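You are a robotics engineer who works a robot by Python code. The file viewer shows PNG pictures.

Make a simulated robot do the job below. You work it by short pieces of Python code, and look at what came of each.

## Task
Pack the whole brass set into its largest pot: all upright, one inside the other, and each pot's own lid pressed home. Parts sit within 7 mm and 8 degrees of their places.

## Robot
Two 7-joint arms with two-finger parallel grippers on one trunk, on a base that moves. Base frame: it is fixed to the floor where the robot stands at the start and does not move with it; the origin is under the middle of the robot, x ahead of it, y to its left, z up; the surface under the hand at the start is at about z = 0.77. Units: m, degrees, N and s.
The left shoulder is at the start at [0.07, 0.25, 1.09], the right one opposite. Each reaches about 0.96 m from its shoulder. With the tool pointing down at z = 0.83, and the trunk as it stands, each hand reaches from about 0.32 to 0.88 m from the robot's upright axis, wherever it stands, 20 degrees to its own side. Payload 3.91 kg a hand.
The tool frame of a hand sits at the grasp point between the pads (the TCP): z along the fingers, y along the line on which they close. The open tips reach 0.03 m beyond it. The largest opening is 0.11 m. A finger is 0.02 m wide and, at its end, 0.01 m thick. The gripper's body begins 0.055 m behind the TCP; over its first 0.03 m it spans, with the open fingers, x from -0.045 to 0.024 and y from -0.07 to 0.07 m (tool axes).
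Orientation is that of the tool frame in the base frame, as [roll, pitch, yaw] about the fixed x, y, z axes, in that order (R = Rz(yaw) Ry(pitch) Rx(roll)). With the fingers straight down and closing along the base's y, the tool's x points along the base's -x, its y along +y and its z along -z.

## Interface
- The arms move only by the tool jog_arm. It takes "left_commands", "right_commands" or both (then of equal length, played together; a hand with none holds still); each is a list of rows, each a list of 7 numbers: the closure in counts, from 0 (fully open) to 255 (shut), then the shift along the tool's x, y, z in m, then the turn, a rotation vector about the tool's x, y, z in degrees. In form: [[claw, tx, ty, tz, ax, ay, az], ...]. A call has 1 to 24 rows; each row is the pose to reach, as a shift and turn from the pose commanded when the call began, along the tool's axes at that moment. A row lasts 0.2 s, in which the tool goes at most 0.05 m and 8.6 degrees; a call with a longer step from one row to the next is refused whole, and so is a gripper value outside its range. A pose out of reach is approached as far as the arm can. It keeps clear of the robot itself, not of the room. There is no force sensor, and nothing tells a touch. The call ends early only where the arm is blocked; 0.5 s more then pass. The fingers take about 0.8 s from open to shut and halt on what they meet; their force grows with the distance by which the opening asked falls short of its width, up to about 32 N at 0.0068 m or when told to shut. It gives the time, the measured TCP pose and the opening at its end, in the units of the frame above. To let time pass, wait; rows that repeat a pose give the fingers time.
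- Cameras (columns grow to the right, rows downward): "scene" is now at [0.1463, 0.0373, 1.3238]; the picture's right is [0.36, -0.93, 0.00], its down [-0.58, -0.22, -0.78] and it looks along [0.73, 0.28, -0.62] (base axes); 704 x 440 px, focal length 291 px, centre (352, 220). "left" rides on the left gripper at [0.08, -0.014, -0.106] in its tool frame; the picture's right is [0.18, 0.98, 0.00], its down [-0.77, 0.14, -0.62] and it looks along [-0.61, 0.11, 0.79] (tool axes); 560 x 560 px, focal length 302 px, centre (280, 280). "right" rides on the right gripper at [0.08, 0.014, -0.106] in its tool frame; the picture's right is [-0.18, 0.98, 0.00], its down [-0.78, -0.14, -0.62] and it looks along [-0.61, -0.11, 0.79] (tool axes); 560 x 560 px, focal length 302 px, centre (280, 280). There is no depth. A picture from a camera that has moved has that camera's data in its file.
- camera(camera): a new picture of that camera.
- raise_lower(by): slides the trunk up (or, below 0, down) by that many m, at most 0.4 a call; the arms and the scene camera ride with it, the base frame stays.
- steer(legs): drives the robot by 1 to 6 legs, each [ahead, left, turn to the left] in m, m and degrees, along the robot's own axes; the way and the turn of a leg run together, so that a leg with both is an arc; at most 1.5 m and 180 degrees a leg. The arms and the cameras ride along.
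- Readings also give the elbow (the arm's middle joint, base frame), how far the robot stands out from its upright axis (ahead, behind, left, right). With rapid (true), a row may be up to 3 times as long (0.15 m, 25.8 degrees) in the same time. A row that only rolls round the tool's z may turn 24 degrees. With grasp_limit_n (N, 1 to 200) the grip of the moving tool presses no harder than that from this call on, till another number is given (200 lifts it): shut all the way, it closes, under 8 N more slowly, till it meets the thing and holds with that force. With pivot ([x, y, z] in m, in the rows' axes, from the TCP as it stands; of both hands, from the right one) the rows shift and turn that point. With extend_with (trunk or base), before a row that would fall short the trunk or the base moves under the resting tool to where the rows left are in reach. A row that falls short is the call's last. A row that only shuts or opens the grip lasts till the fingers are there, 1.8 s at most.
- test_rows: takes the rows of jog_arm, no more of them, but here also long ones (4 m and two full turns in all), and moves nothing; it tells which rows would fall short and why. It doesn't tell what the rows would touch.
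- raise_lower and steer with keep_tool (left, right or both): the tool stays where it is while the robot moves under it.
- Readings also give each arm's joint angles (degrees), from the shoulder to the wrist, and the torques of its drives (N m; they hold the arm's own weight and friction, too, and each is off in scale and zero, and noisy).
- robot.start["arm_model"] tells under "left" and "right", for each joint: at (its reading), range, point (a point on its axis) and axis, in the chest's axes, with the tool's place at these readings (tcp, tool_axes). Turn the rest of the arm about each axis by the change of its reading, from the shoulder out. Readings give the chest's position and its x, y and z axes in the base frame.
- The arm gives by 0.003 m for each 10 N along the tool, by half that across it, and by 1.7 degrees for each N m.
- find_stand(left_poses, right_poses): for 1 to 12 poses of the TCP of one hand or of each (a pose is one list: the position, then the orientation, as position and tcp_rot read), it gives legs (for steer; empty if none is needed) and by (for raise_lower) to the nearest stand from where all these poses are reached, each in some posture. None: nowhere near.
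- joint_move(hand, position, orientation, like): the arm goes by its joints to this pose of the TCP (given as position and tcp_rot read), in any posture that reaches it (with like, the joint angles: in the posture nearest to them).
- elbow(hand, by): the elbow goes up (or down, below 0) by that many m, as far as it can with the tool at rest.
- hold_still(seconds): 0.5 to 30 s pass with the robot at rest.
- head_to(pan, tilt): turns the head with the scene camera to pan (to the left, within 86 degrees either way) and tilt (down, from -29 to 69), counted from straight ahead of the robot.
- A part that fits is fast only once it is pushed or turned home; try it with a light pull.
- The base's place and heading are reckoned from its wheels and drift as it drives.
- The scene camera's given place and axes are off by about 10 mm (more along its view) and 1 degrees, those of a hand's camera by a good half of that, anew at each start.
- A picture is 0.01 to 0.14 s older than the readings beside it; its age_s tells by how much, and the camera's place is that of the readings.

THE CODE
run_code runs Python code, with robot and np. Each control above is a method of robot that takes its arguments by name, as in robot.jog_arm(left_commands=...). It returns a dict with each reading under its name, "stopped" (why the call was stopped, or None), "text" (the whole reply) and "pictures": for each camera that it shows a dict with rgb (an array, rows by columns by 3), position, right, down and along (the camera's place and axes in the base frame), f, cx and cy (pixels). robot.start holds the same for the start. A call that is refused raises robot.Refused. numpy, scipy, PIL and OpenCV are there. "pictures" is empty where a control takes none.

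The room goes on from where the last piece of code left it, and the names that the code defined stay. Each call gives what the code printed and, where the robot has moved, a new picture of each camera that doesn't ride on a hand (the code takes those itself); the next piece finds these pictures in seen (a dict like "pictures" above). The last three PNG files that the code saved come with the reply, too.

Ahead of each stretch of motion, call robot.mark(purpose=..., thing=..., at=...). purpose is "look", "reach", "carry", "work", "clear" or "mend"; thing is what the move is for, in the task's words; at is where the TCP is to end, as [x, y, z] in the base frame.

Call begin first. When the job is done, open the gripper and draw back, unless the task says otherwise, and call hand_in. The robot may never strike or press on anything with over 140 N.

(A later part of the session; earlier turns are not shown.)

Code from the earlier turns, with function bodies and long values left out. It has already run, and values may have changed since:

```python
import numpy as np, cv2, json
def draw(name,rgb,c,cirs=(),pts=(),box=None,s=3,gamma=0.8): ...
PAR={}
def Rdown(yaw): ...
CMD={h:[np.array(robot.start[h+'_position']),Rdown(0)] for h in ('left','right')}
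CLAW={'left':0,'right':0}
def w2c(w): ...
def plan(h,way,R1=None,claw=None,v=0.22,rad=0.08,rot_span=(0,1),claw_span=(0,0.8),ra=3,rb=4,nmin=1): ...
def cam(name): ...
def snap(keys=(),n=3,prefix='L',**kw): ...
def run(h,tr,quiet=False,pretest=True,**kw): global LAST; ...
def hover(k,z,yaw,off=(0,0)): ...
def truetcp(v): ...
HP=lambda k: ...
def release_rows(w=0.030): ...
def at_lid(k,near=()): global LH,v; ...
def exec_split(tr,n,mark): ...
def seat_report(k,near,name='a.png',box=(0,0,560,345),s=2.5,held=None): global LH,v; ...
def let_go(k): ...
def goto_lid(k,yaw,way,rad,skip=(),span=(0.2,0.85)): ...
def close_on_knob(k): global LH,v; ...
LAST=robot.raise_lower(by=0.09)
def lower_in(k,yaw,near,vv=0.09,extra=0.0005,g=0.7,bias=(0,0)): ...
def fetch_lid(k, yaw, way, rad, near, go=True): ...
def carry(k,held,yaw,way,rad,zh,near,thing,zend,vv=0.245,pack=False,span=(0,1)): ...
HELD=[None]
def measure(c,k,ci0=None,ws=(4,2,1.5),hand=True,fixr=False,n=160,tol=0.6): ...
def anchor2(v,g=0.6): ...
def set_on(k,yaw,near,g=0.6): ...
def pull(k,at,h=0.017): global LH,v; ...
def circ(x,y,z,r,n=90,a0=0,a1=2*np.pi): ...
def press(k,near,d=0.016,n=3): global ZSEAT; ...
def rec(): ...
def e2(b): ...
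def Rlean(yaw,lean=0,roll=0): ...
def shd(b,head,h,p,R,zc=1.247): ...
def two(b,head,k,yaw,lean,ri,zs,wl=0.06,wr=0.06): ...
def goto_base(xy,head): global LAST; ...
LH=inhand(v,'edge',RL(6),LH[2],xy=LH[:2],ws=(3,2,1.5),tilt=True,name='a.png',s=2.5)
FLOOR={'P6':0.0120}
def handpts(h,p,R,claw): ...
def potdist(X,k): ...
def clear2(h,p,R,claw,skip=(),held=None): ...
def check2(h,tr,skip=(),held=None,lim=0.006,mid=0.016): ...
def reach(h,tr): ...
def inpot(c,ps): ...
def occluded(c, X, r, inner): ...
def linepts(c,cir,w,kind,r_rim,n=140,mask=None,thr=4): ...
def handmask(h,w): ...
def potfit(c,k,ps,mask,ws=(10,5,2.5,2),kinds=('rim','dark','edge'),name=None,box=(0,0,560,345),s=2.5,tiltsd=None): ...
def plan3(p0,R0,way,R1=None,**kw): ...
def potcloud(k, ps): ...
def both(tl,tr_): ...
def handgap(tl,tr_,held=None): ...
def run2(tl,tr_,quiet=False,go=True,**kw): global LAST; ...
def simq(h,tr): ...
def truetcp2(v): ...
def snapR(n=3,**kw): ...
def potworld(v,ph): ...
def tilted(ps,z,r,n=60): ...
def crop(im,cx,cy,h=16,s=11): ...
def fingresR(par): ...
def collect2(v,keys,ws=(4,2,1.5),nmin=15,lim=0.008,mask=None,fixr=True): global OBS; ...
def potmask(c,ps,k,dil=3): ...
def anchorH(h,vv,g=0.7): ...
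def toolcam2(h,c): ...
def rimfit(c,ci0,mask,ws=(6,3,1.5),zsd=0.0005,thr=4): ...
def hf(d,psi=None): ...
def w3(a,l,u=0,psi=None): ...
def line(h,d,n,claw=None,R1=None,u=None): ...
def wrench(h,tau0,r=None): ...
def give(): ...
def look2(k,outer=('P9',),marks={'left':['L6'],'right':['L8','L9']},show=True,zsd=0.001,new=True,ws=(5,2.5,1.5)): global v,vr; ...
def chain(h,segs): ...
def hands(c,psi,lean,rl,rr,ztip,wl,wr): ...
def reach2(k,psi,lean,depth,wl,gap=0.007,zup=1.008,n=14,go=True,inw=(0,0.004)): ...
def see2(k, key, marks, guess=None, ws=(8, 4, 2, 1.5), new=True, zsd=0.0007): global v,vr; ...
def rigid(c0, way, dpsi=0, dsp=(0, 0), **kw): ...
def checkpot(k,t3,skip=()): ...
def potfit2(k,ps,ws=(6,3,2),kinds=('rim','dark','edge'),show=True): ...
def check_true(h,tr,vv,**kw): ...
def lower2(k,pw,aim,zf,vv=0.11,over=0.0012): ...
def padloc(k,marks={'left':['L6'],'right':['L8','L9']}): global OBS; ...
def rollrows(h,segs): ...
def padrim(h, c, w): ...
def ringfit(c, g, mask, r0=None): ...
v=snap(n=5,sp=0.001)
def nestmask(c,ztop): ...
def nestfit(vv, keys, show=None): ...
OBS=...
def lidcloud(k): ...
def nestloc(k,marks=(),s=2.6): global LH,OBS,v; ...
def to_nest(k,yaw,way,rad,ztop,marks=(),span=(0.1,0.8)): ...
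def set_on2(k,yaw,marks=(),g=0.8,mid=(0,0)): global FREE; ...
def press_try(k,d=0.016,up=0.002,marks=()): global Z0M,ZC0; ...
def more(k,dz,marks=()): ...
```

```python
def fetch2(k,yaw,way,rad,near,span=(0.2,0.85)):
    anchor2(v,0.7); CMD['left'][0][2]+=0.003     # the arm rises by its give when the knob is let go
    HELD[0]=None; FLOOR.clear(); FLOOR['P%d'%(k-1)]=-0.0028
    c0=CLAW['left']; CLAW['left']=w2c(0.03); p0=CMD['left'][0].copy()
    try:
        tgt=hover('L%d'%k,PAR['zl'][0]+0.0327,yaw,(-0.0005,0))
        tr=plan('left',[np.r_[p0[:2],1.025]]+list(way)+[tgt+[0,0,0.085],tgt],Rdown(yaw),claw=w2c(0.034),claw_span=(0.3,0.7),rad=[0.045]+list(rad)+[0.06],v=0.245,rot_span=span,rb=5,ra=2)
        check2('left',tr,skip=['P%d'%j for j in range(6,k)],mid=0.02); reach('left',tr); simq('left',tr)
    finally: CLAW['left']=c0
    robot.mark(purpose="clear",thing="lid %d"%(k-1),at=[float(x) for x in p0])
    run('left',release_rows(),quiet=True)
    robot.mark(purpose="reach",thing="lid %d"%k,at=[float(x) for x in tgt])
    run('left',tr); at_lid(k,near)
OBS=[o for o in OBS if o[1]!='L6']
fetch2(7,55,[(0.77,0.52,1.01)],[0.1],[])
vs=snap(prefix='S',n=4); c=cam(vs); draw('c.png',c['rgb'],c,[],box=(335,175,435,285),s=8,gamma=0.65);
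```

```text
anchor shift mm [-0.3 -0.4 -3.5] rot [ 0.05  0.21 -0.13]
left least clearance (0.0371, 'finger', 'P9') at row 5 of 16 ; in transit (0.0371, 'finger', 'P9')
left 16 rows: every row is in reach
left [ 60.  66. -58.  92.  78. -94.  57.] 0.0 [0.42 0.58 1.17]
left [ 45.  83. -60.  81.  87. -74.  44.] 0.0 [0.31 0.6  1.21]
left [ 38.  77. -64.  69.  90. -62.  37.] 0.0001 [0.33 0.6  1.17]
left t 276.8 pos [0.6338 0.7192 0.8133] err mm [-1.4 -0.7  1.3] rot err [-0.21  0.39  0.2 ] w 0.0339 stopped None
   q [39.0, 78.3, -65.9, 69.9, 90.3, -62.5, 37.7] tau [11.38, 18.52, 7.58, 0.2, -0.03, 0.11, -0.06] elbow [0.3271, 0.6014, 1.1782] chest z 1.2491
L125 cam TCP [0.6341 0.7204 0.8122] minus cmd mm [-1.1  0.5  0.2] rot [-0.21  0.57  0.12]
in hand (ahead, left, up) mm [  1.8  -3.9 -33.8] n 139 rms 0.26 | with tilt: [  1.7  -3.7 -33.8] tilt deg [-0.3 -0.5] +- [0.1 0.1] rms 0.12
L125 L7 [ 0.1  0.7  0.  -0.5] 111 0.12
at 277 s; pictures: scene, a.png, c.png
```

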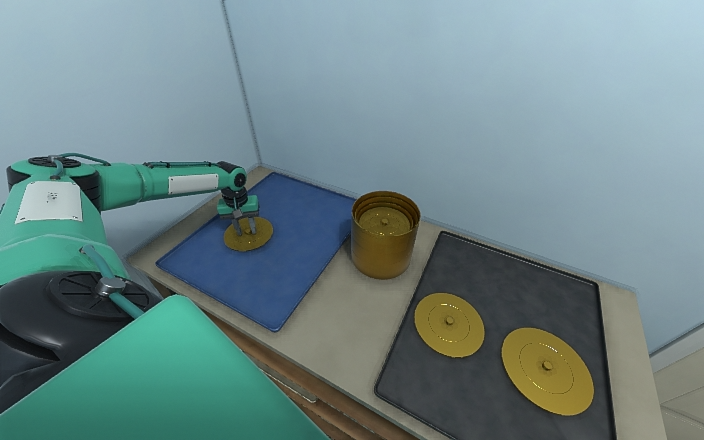

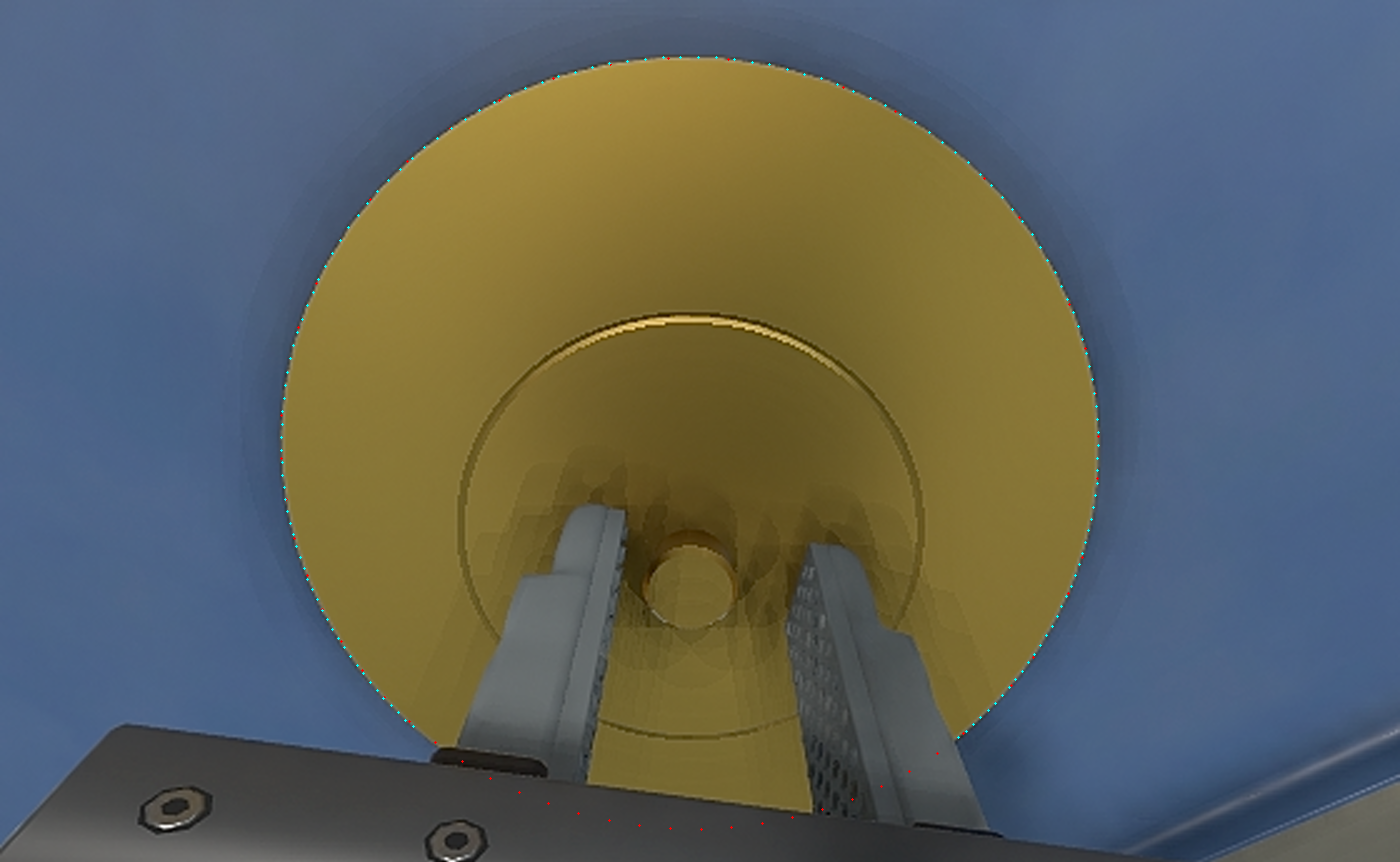

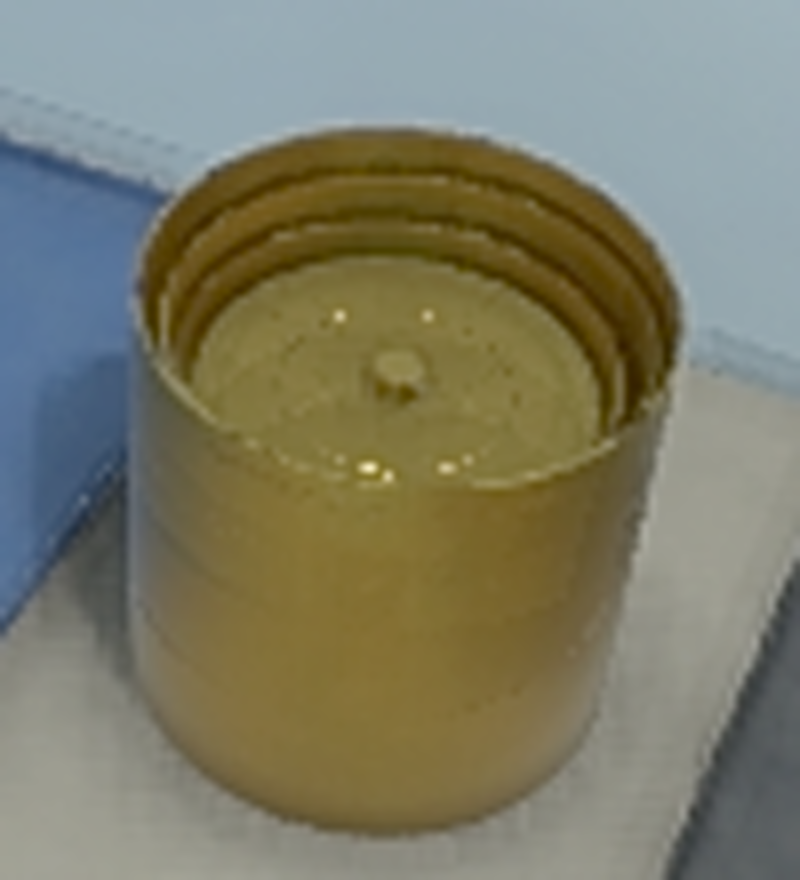

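```python
PAR['P8'][1]-=0.0004
close_on_knob(7); HELD[0]=7; p0=CMD['left'][0].copy()
to_nest(7,35,[p0+[0.005,-0.008,0.07],(0.76,0.535,1.03)],[0.05,0.09],0.946)
```

```text
anchor shift mm [-3.9  0.4  1.2] rot [-0.25  0.57  0.26]
L127 cam TCP [0.6369 0.7175 0.8117] minus cmd mm [ 1.9 -2.7 -0. ] rot [-0.04  0.49 -0.12]
in hand (ahead, left, up) mm [  0.4  -0.1 -32.4] n 147 rms 0.23 | with tilt: [  0.3   0.  -32.4] tilt deg [-0.3 -0.4] +- [0.  0.1] rms 0.10
width 0.016
left least clearance (0.0085, 'held', 'P8') at row 15 of 15 ; in transit (0.0387, 'held', 'P9')
left 15 rows: every row is in reach
left t 282.0 pos [0.8786 0.3547 0.978 ] err mm [ 2.9 -1.6 -0.4] rot err [ 0.25  0.17 -0.2 ] w 0.016 stopped None
   q [63.9, 44.8, -61.5, 85.2, 70.6, -97.5, 62.6] tau [24.95, 4.08, 9.31, 3.68, -0.02, 0.1, -0.06] elbow [0.5423, 0.5109, 1.1283] chest z 1.2493
L128 cam TCP [0.8786 0.3557 0.9778] minus cmd mm [ 2.9 -0.6 -0.6] rot [ 0.26  0.44 -0.23]
in hand (ahead, left, up) mm [  0.4  -0.1 -32.4] n 147 rms 0.23 | with tilt: [  0.3   0.  -32.4] tilt deg [-0.2 -0.5] +- [0.  0.1] rms 0.11
P9 raw shift [-0.4  1.5  0.9] 158
L128 P8 minus model mm [-0.  -0.   0.1] n 61 sd [0.  0.  0.2]
lid top centre minus rim centre mm [ 1.4 -0.2 25.8] give mm [ 1.7 -0.3 -1.6] hand tilt [ 0.24  0.44 -0.1 ]
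at 282 s; pictures: scene, a.png
```

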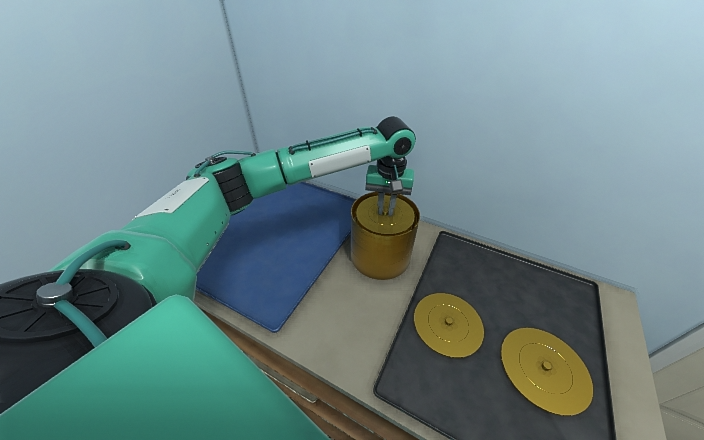

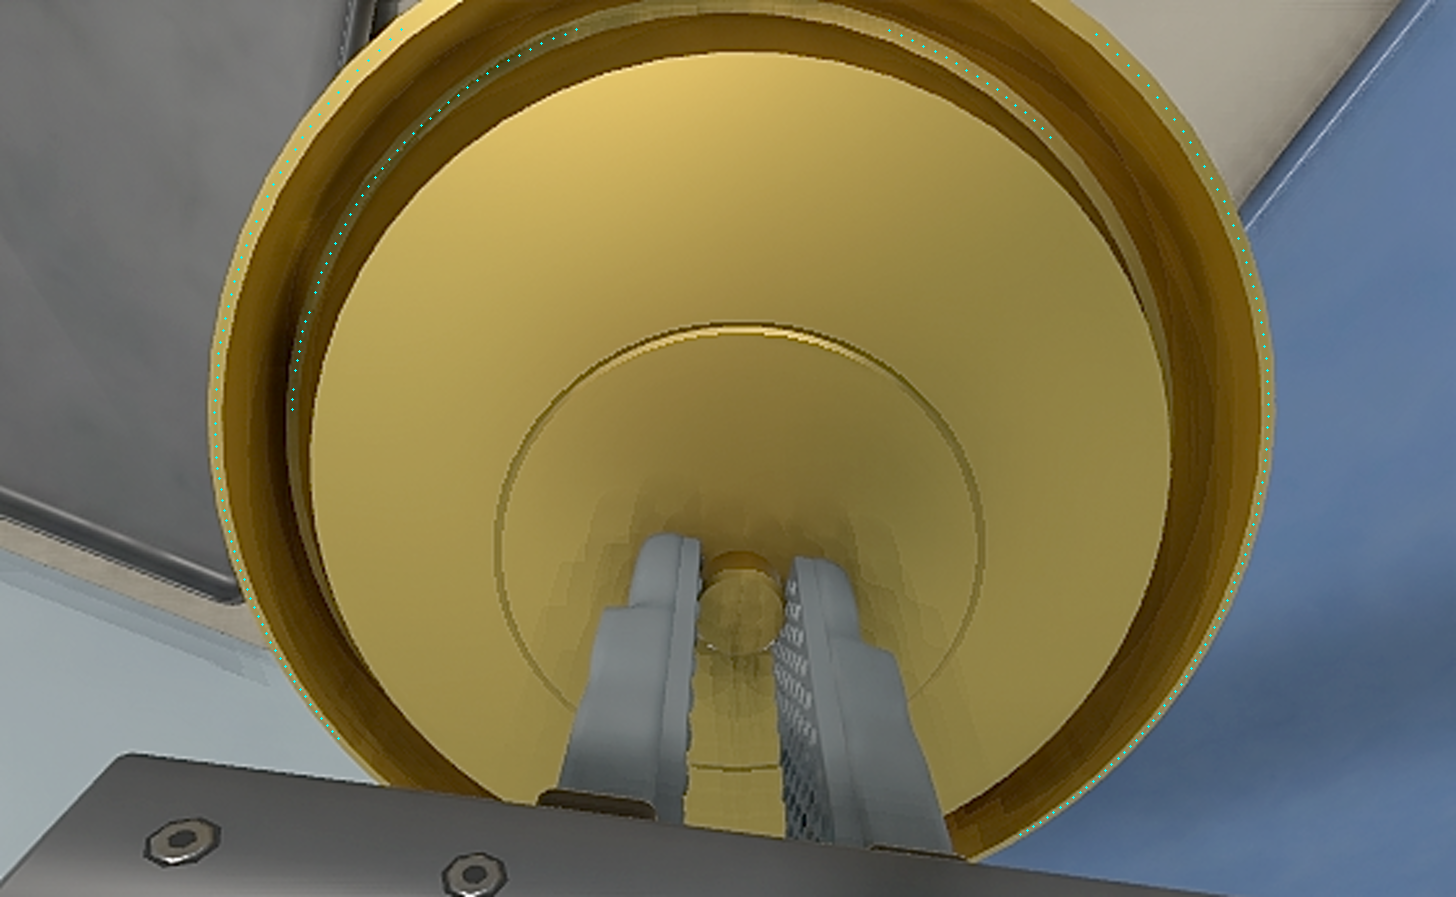

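```python
d=set_on2(7,35,g=0.65,mid=np.array([0.001,-0.0004]))
```

```text
anchor shift mm [ 1.7 -0.3 -1.6] rot [ 0.24  0.44 -0.1 ]
left least clearance (0.0016, 'held', 'P8') at row 3 of 3 ; in transit None
left t 282.9 pos [0.8778 0.3544 0.9556] err mm [ 2.1 -1.9  3.7] rot err [ 0.3   0.09 -0.2 ] w 0.016 stopped None
   q [62.9, 44.9, -63.2, 84.6, 70.3, -94.8, 62.4] tau [21.35, 4.11, 8.01, 3.19, 0.21, -0.06, -0.06] elbow [0.5361, 0.5082, 1.122] chest z 1.2489
L129 cam TCP [0.8768 0.3549 0.9544] minus cmd mm [ 1.1 -1.4  2.5] rot [ 0.27  0.27 -0.23]
in hand (ahead, left, up) mm [  0.4  -0.2 -32.4] n 125 rms 0.24 | with tilt: [  0.4   0.  -32.4] tilt deg [-0.4 -0.1] +- [0.  0.1] rms 0.11
P9 raw shift [-0.8  0.6  0.4] 130
L129 P8 minus model mm [-0. -0.  0.] n 90 sd [0.  0.  0.1]
lid top centre minus rim centre mm [ 0.3 -0.2  2.8] give mm [ 0.4 -0.3  2.1] hand tilt [ 0.3   0.28 -0.1 ]
at 283 s; pictures: scene, a.png
```

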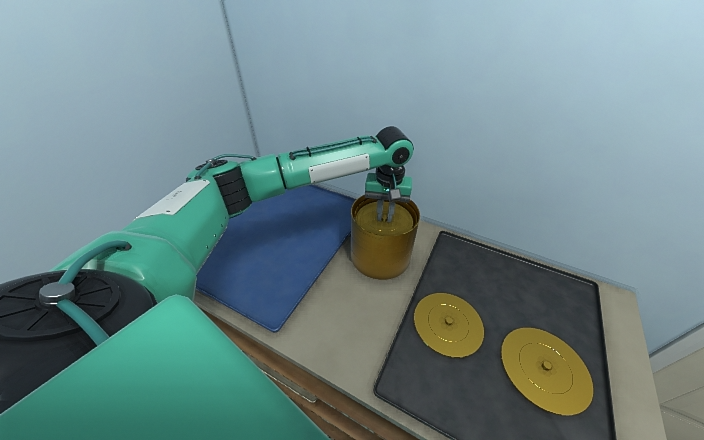

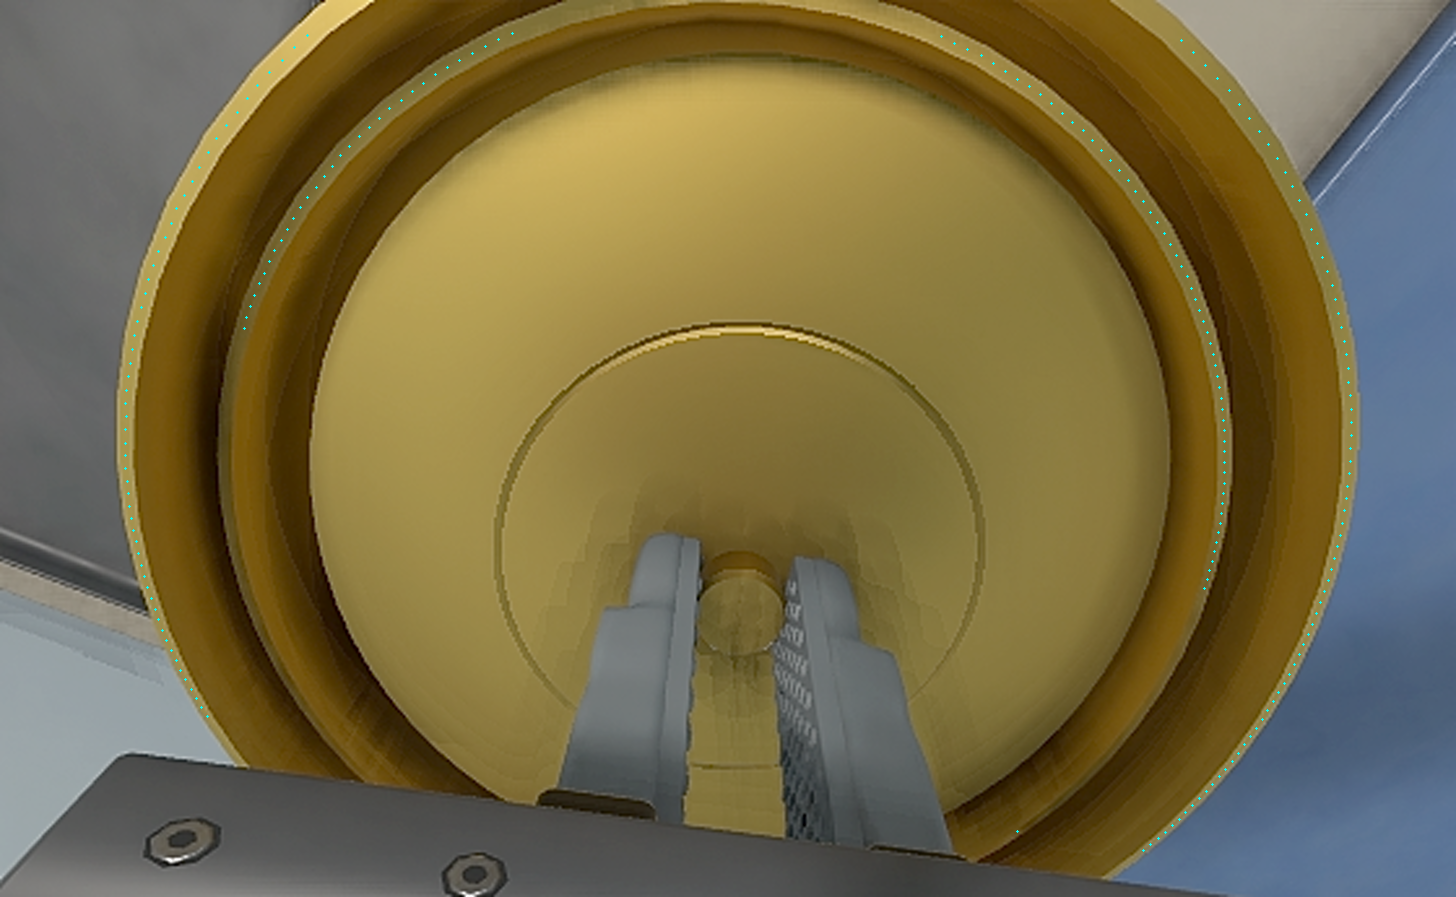

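```python
def press_try(k,d=0.016,up=0.0029,marks=()):
    global Z0M
    p0=CMD['left'][0].copy(); R=CMD['left'][1]; Z0M=LAST['left_position'][2]; at=lambda z: np.r_[p0[:2],z]; zt=truetcp(v)[0][2]
    robot.mark(purpose="work",thing="lid %d"%k,at=[float(x) for x in truetcp(v)[0]])
    run('left',[(255,p0-[0,0,d*t],R) for t in (0.35,0.7,1)],quiet=True)
    print('press: force by torques',wrench('left',FREE[1])[0],'give',round((LAST['left_position'][2]-CMD['left'][0][2])*1000,1))
    run('left',[(255,at(zt-0.008),R),(255,at(zt-0.0005),R),(255,at(zt+up),R)],quiet=True)
    print('pull: asked up mm',up*1000,'reading rose mm',round((LAST['left_position'][2]-Z0M)*1000,1),'force by torques',wrench('left',FREE[1])[0],'dtau',(np.array(LAST['left_joint torques'])-FREE[1]).round(1))
    return nestloc(k,marks)
d=press_try(7)
```

```text
press: force by torques [  2.7  -1.1 -33.9] give 19.4
pull: asked up mm 2.9 reading rose mm -0.1 force by torques [1.  2.  6.6] dtau [ 4.   1.4  2.7  0.1 -0.2 -0.  -0. ]
L130 cam TCP [0.8768 0.3562 0.9554] minus cmd mm [ 1.  -0.1 -1.4] rot [ 0.    0.36 -0.13]
in hand (ahead, left, up) mm [  0.4  -0.  -32.1] n 124 rms 0.17 | with tilt: [  0.3   0.1 -32.2] tilt deg [-0.2 -0.3] +- [0.1 0.1] rms 0.12
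P9 raw shift [-0.9  1.7  1.6] 130
L130 P8 minus model mm [ 0.  -0.   0.1] n 86 sd [0.  0.  0.1]
lid top centre minus rim centre mm [ 0.2 -0.1  3. ] give mm [ 0.4 -0.1 -3. ] hand tilt [-0.01  0.37 -0.  ]
at 285 s; pictures: scene, a.png
```

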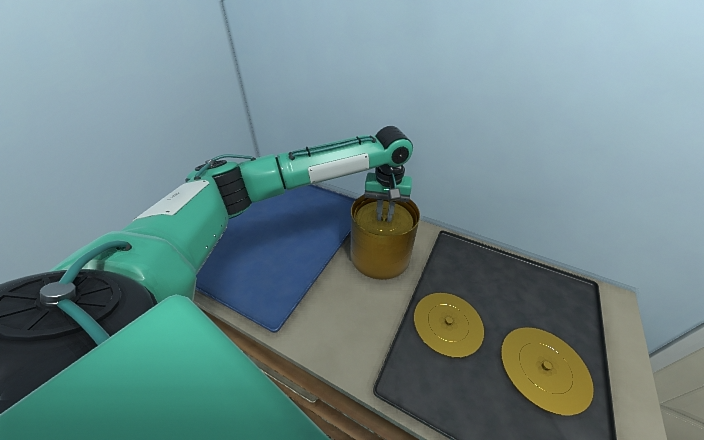

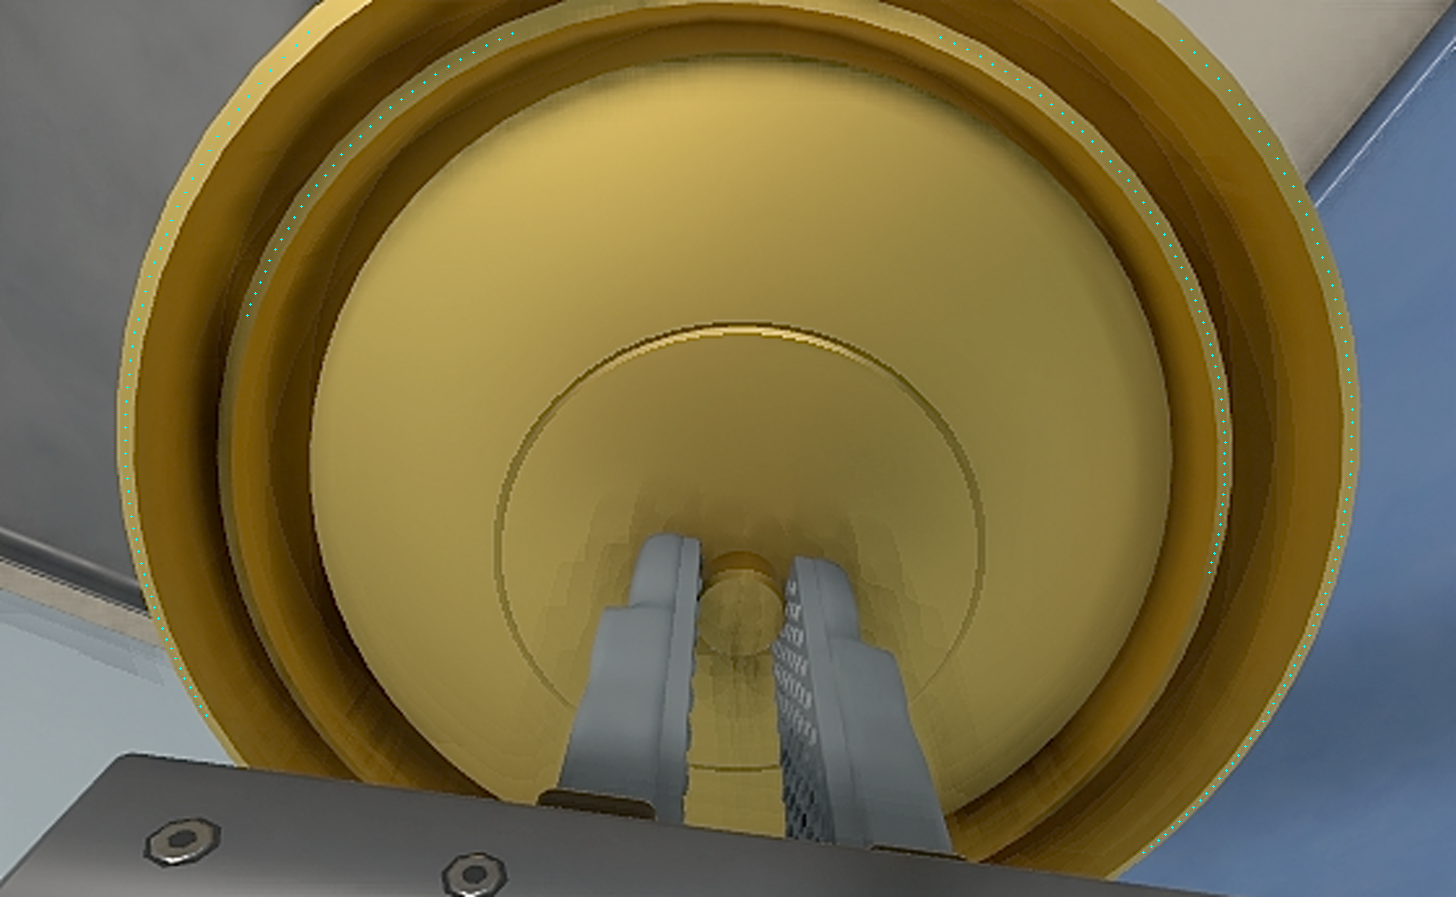

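```python
OBS=[o for o in OBS if o[1]!='L7']
fetch2(8,5,[(0.85,0.2,1.015)],[0.08],['L9'])
```

```text
anchor shift mm [ 0.4 -0.1 -3. ] rot [-0.01  0.37 -0.  ]
left least clearance (0.0346, 'finger', 'P9') at row 5 of 13 ; in transit (0.0346, 'finger', 'P9')
left 13 rows: every row is in reach
left [  66.   37.  -64.   95.   72. -102.   70.] 0.0 [0.59 0.47 1.12]
left [ 60.  25. -74.  93.  63. -93.  63.] 0.0 [0.61 0.4  1.07]
left [ 55.  23. -77.  87.  58. -86.  60.] 0.0 [0.6  0.38 1.04]
left t 288.3 pos [0.8289 0.0867 0.8135] err mm [ 2.4 -1.1  1.5] rot err [0.18 0.22 0.2 ] w 0.0341 stopped None
   q [55.2, 22.1, -77.2, 86.4, 58.2, -86.6, 59.9] tau [22.79, 0.01, 8.11, 5.52, 0.01, 0.09, -0.05] elbow [0.6027, 0.3761, 1.0368] chest z 1.2492
L131 cam TCP [0.8287 0.0863 0.8129] minus cmd mm [ 2.2 -1.5  1. ] rot [0.25 0.41 0.09]
in hand (ahead, left, up) mm [ -1.5   0.6 -33.7] n 120 rms 0.23 | with tilt: [ -1.7   0.8 -33.7] tilt deg [-0.2 -0.5] +- [0.  0.1] rms 0.12
L131 L8 [-0.2  1.   0.  -0. ] 95 0.14 
L131 L9 [-0.7  1.6  0.  -0.7] 15 0.11
at 288 s; pictures: scene, a.png
```

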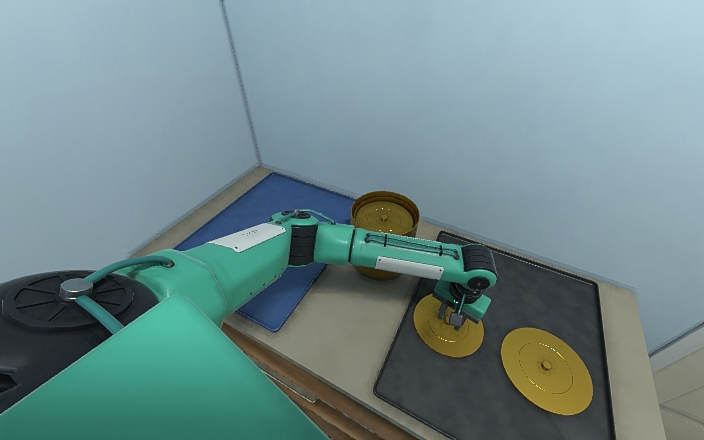

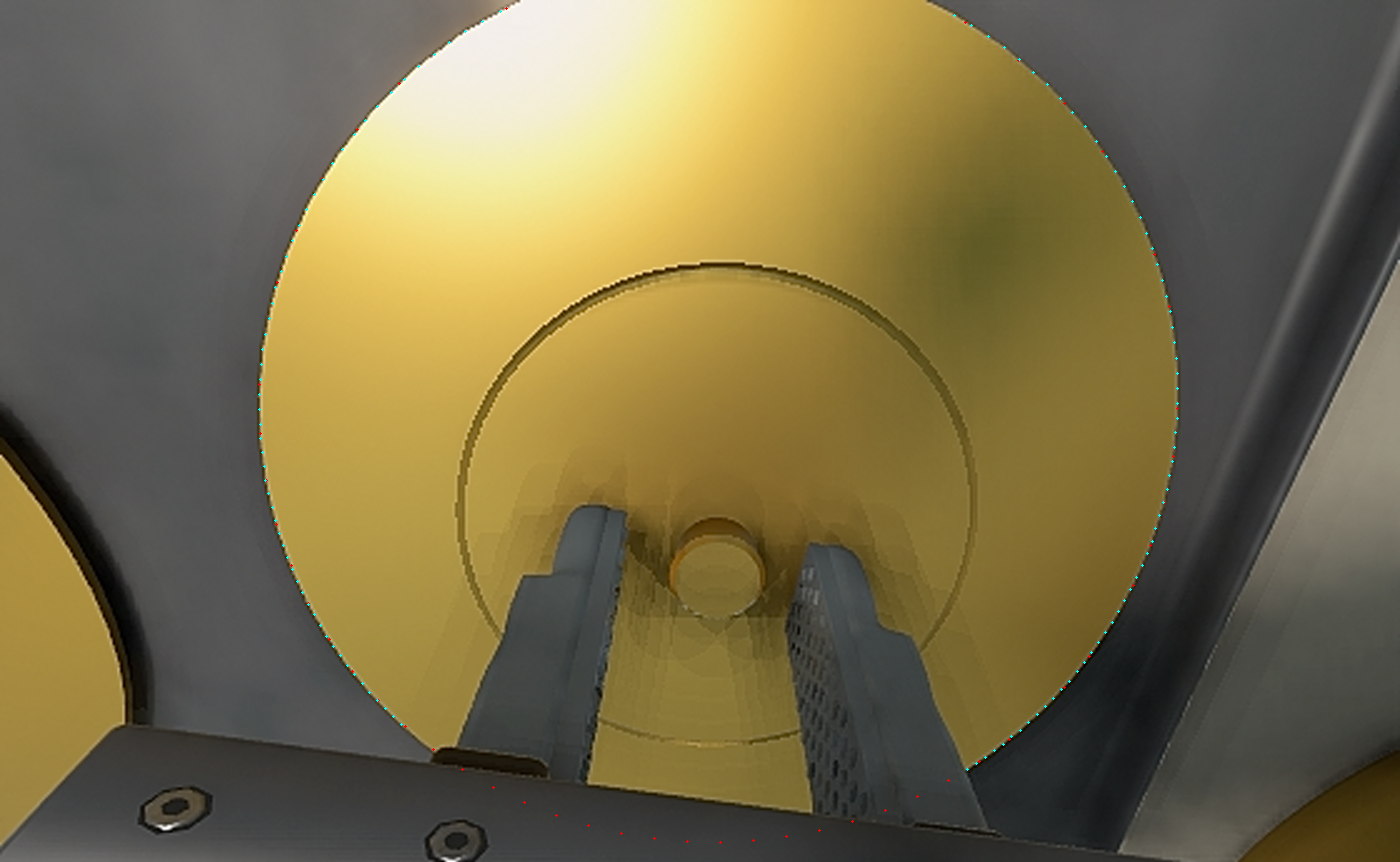

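```python
close_on_knob(8); HELD[0]=8; p0=CMD['left'][0].copy()
to_nest(8,15,[np.r_[p0[:2]+[0.003,0.02],1.035]],[0.085],PAR['P9'][2]+0.0115,['L9'])
```

```text
anchor shift mm [ 1.5 -0.8  0.9] rot [0.23 0.43 0.28]
L132 cam TCP [0.8281 0.0853 0.812 ] minus cmd mm [ 0.9 -2.1  0.5] rot [ 0.31  0.3  -0.09]
in hand (ahead, left, up) mm [ -1.1  -0.2 -33. ] n 124 rms 0.25 | with tilt: [ -1.3  -0.  -33. ] tilt deg [-0.2 -0.5] +- [0.  0.1] rms 0.12
width 0.016
left least clearance (0.0079, 'held', 'P9') at row 13 of 13 ; in transit (0.0297, 'held', 'P9')
left 13 rows: every row is in reach
left t 292.2 pos [0.8827 0.3564 0.9928] err mm [ 3.   0.7 -0.4] rot err [-0.12  0.07 -0.1 ] w 0.016 stopped None
   q [69.7, 46.1, -68.1, 84.8, 75.4, -95.4, 43.4] tau [24.61, 4.31, 10.31, 3.06, 0.14, -0.09, 0.01] elbow [0.5476, 0.5124, 1.1555] chest z 1.2475
L133 cam TCP [0.8835 0.3552 0.992 ] minus cmd mm [ 3.8 -0.6 -1.1] rot [ 0.07  0.16 -0.31]
in hand (ahead, left, up) mm [ -1.1  -0.2 -33. ] n 114 rms 0.25 | with tilt: [ -1.3  -0.  -33. ] tilt deg [-0.2 -0.5] +- [0.  0.1] rms 0.17
P9 raw shift [ 1.3 -0.3 -0.1] 40
lid top centre minus rim centre mm [ 0.9  1.5 25.4] give mm [ 1.   1.4 -1.1] hand tilt [ 0.08  0.19 -0.15]
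at 292 s; pictures: scene, a.png
```

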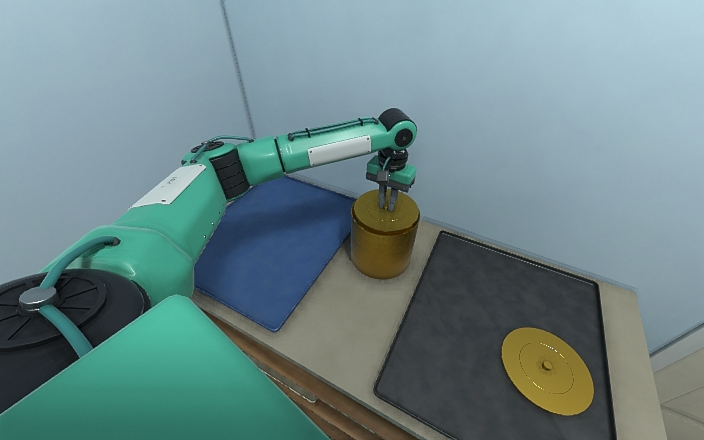

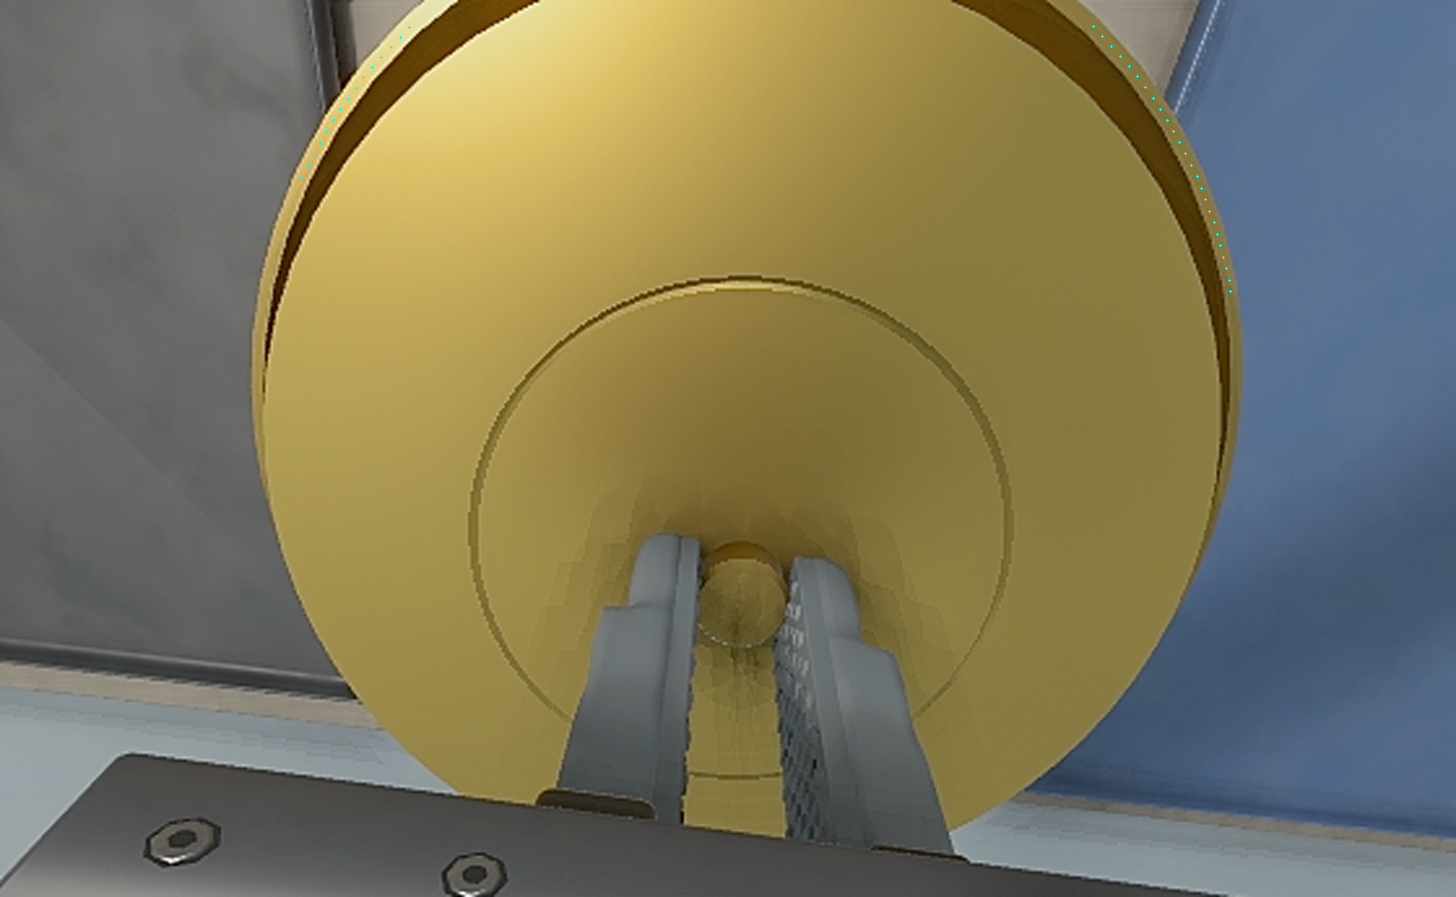

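```python
VREF=[v]; d=set_on2(8,15,g=0.8,mid=np.array([-0.0004,0.0008])); VREF.append(v)
```

```text
anchor shift mm [ 1.   1.4 -1.1] rot [ 0.08  0.19 -0.15]
left least clearance (0.0025, 'held', 'P9') at row 3 of 3 ; in transit None
left t 293.2 pos [0.8804 0.3544 0.9694] err mm [ 0.7 -1.3  1.9] rot err [ 0.03 -0.1  -0.1 ] w 0.016 stopped None
   q [67.7, 45.9, -68.4, 84.7, 74.1, -93.4, 43.4] tau [21.96, 2.92, 8.03, 2.67, 0.26, -0.01, -0.07] elbow [0.5458, 0.5124, 1.1437] chest z 1.2476
L134 cam TCP [0.8812 0.3545 0.9694] minus cmd mm [ 1.5 -1.3  1.9] rot [ 0.18  0.11 -0.09]
in hand (ahead, left, up) mm [ -1.2  -0.  -33. ] n 124 rms 0.15 | with tilt: [ -1.3   0.1 -33. ] tilt deg [-0.1 -0.2] +- [0.  0.1] rms 0.11
P9 raw shift [ 0.5  1.2 -0.2] 148
lid top centre minus rim centre mm [-0.7 -0.4  2.9] give mm [-0.5 -0.7  2.1] hand tilt [0.15 0.12 0.05]
at 293 s; pictures: scene, a.png
```

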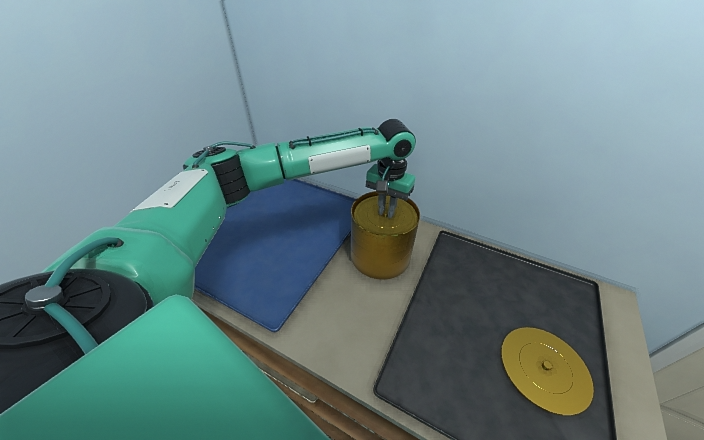

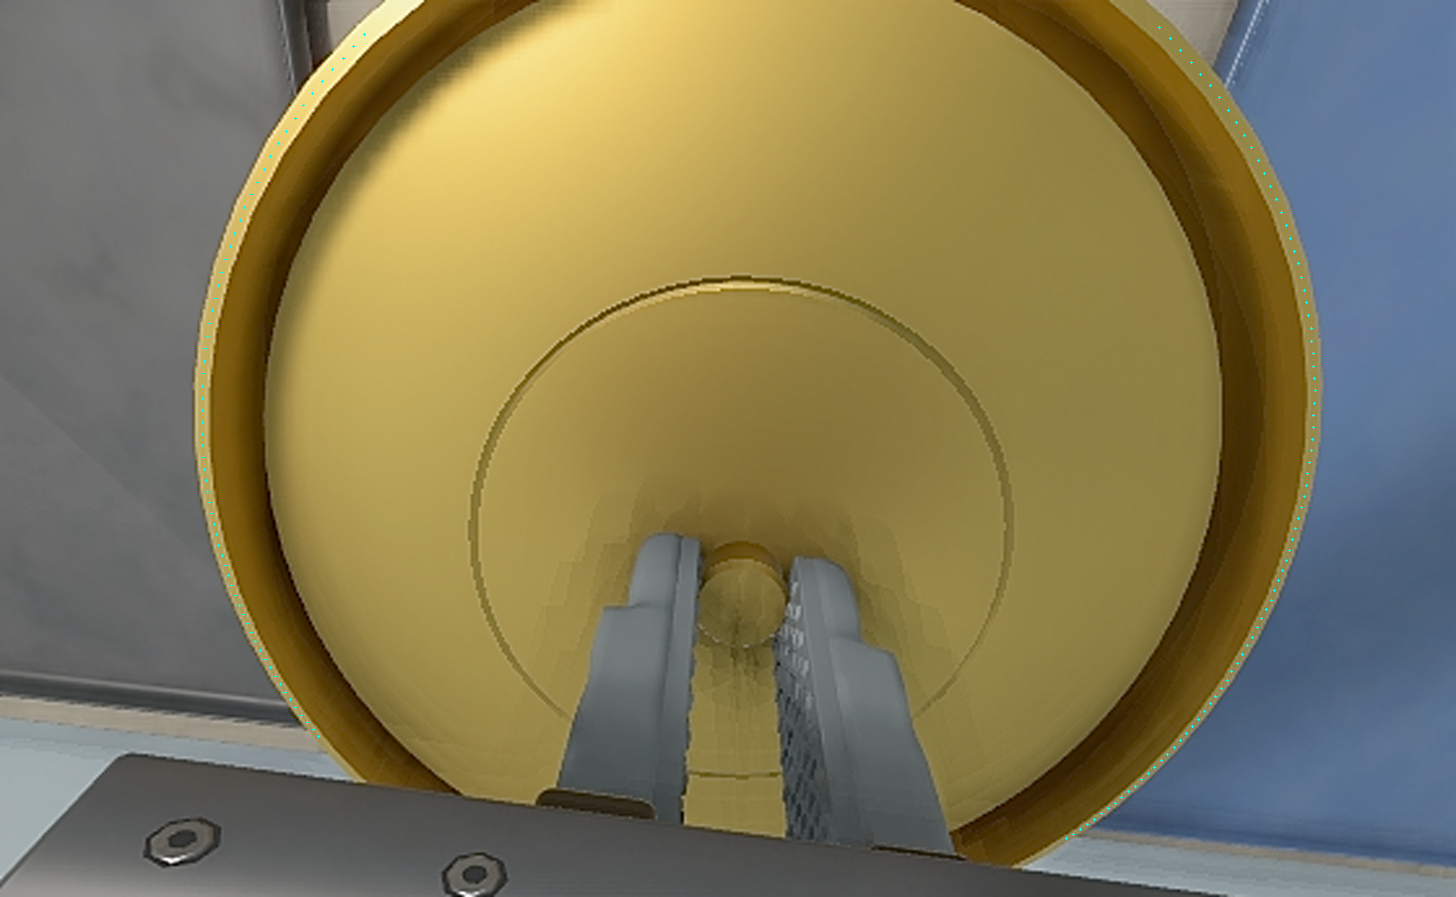

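```python
d=press_try(8,d=0.017,up=0.0029+(LH[2]+0.0322)); VREF.append(v)
```

```text
press: force by torques [  1.8  -3.2 -35.2] give 19.0
pull: asked up mm 2.1305412298613797 reading rose mm 0.1 force by torques [-0.2 -0.7  7.3] dtau [ 4.3 -0.2  2.3  0.8 -0.1 -0.2  0. ]
L135 cam TCP [0.8818 0.3536 0.9693] minus cmd mm [ 2.1 -2.1 -2.5] rot [ 0.12  0.15 -0.33]
in hand (ahead, left, up) mm [ -1.1   0.  -32.1] n 123 rms 0.15 | with tilt: [ -1.2   0.1 -32.1] tilt deg [-0.1 -0.1] +- [0.  0.1] rms 0.13
P9 raw shift [ 0.4 -0.   0.4] 148
lid top centre minus rim centre mm [ 0.  -0.1  3.1] give mm [ 0.2 -0.3 -2.8] hand tilt [ 0.11  0.15 -0.19]
at 295 s; pictures: scene, a.png
```

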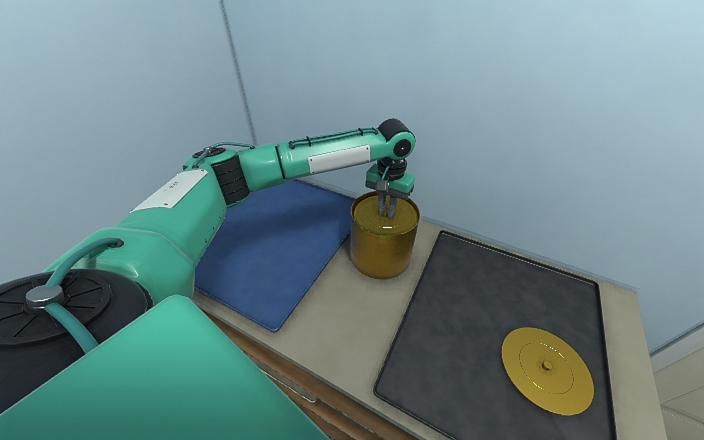

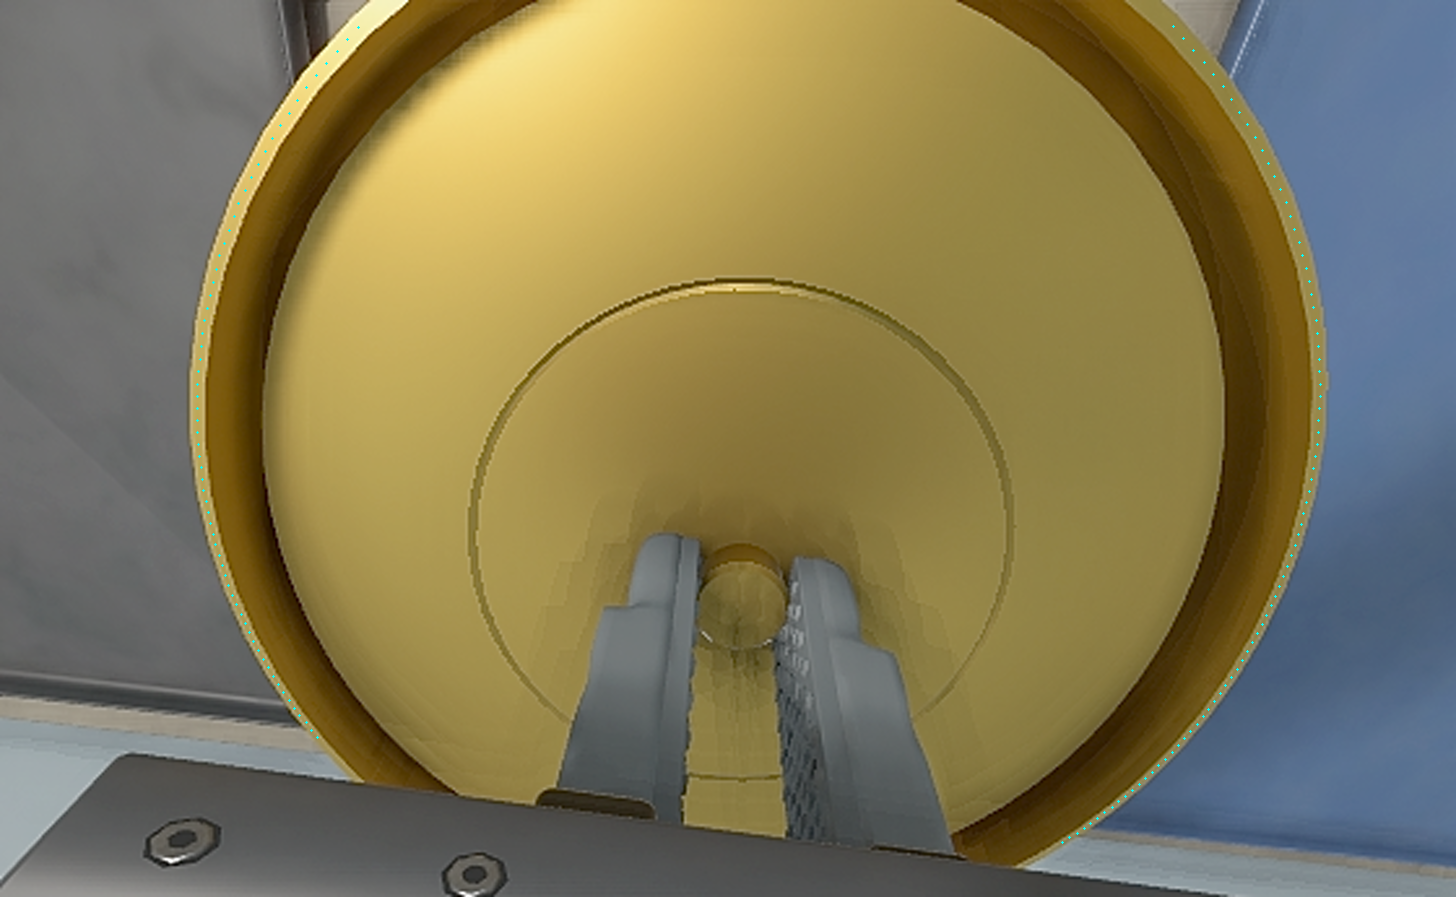

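```python
OBS=[o for o in OBS if o[1]!='L8']
fetch2(9,-5,[(0.882,0.17,1.02)],[0.1],[])
```

```text
anchor shift mm [ 0.2 -0.3 -2.8] rot [ 0.11  0.15 -0.19]
left least clearance (0.0426, 'finger', 'P9') at row 4 of 16 ; in transit (0.0426, 'finger', 'P9')
left 16 rows: every row is in reach
left [  72.   27.  -71.   88.   73. -100.   58.] 0.0 [0.63 0.41 1.14]
left [ 68.   0. -79.  69.  66. -92.  56.] 0.0 [0.68 0.23 1.1 ]
left [ 62. -10. -83.  51.  62. -81.  49.] 0.0001 [0.66 0.16 1.07]
left t 299.8 pos [ 0.8901 -0.1261  0.8125] err mm [ 2.5 -1.7  0.5] rot err [-0.   0.   0.3] w 0.0343 stopped None
   q [62.0, -10.1, -82.6, 50.5, 60.8, -81.7, 49.4] tau [24.8, -5.44, 6.34, 4.91, 0.01, 0.0, -0.01] elbow [0.6603, 0.1588, 1.0684] chest z 1.2485
L136 cam TCP [ 0.8903 -0.1252  0.8122] minus cmd mm [ 2.8 -0.8  0.3] rot [0.33 0.15 0.23]
in hand (ahead, left, up) mm [ -3.1  -1.  -32.8] n 105 rms 0.22 | with tilt: [ -3.4  -0.8 -32.8] tilt deg [-0.2 -0.3] +- [0.  0.1] rms 0.13
L136 L9 [-0.3  0.7  0.   0.2] 84 0.16
at 300 s; pictures: scene, a.png
```

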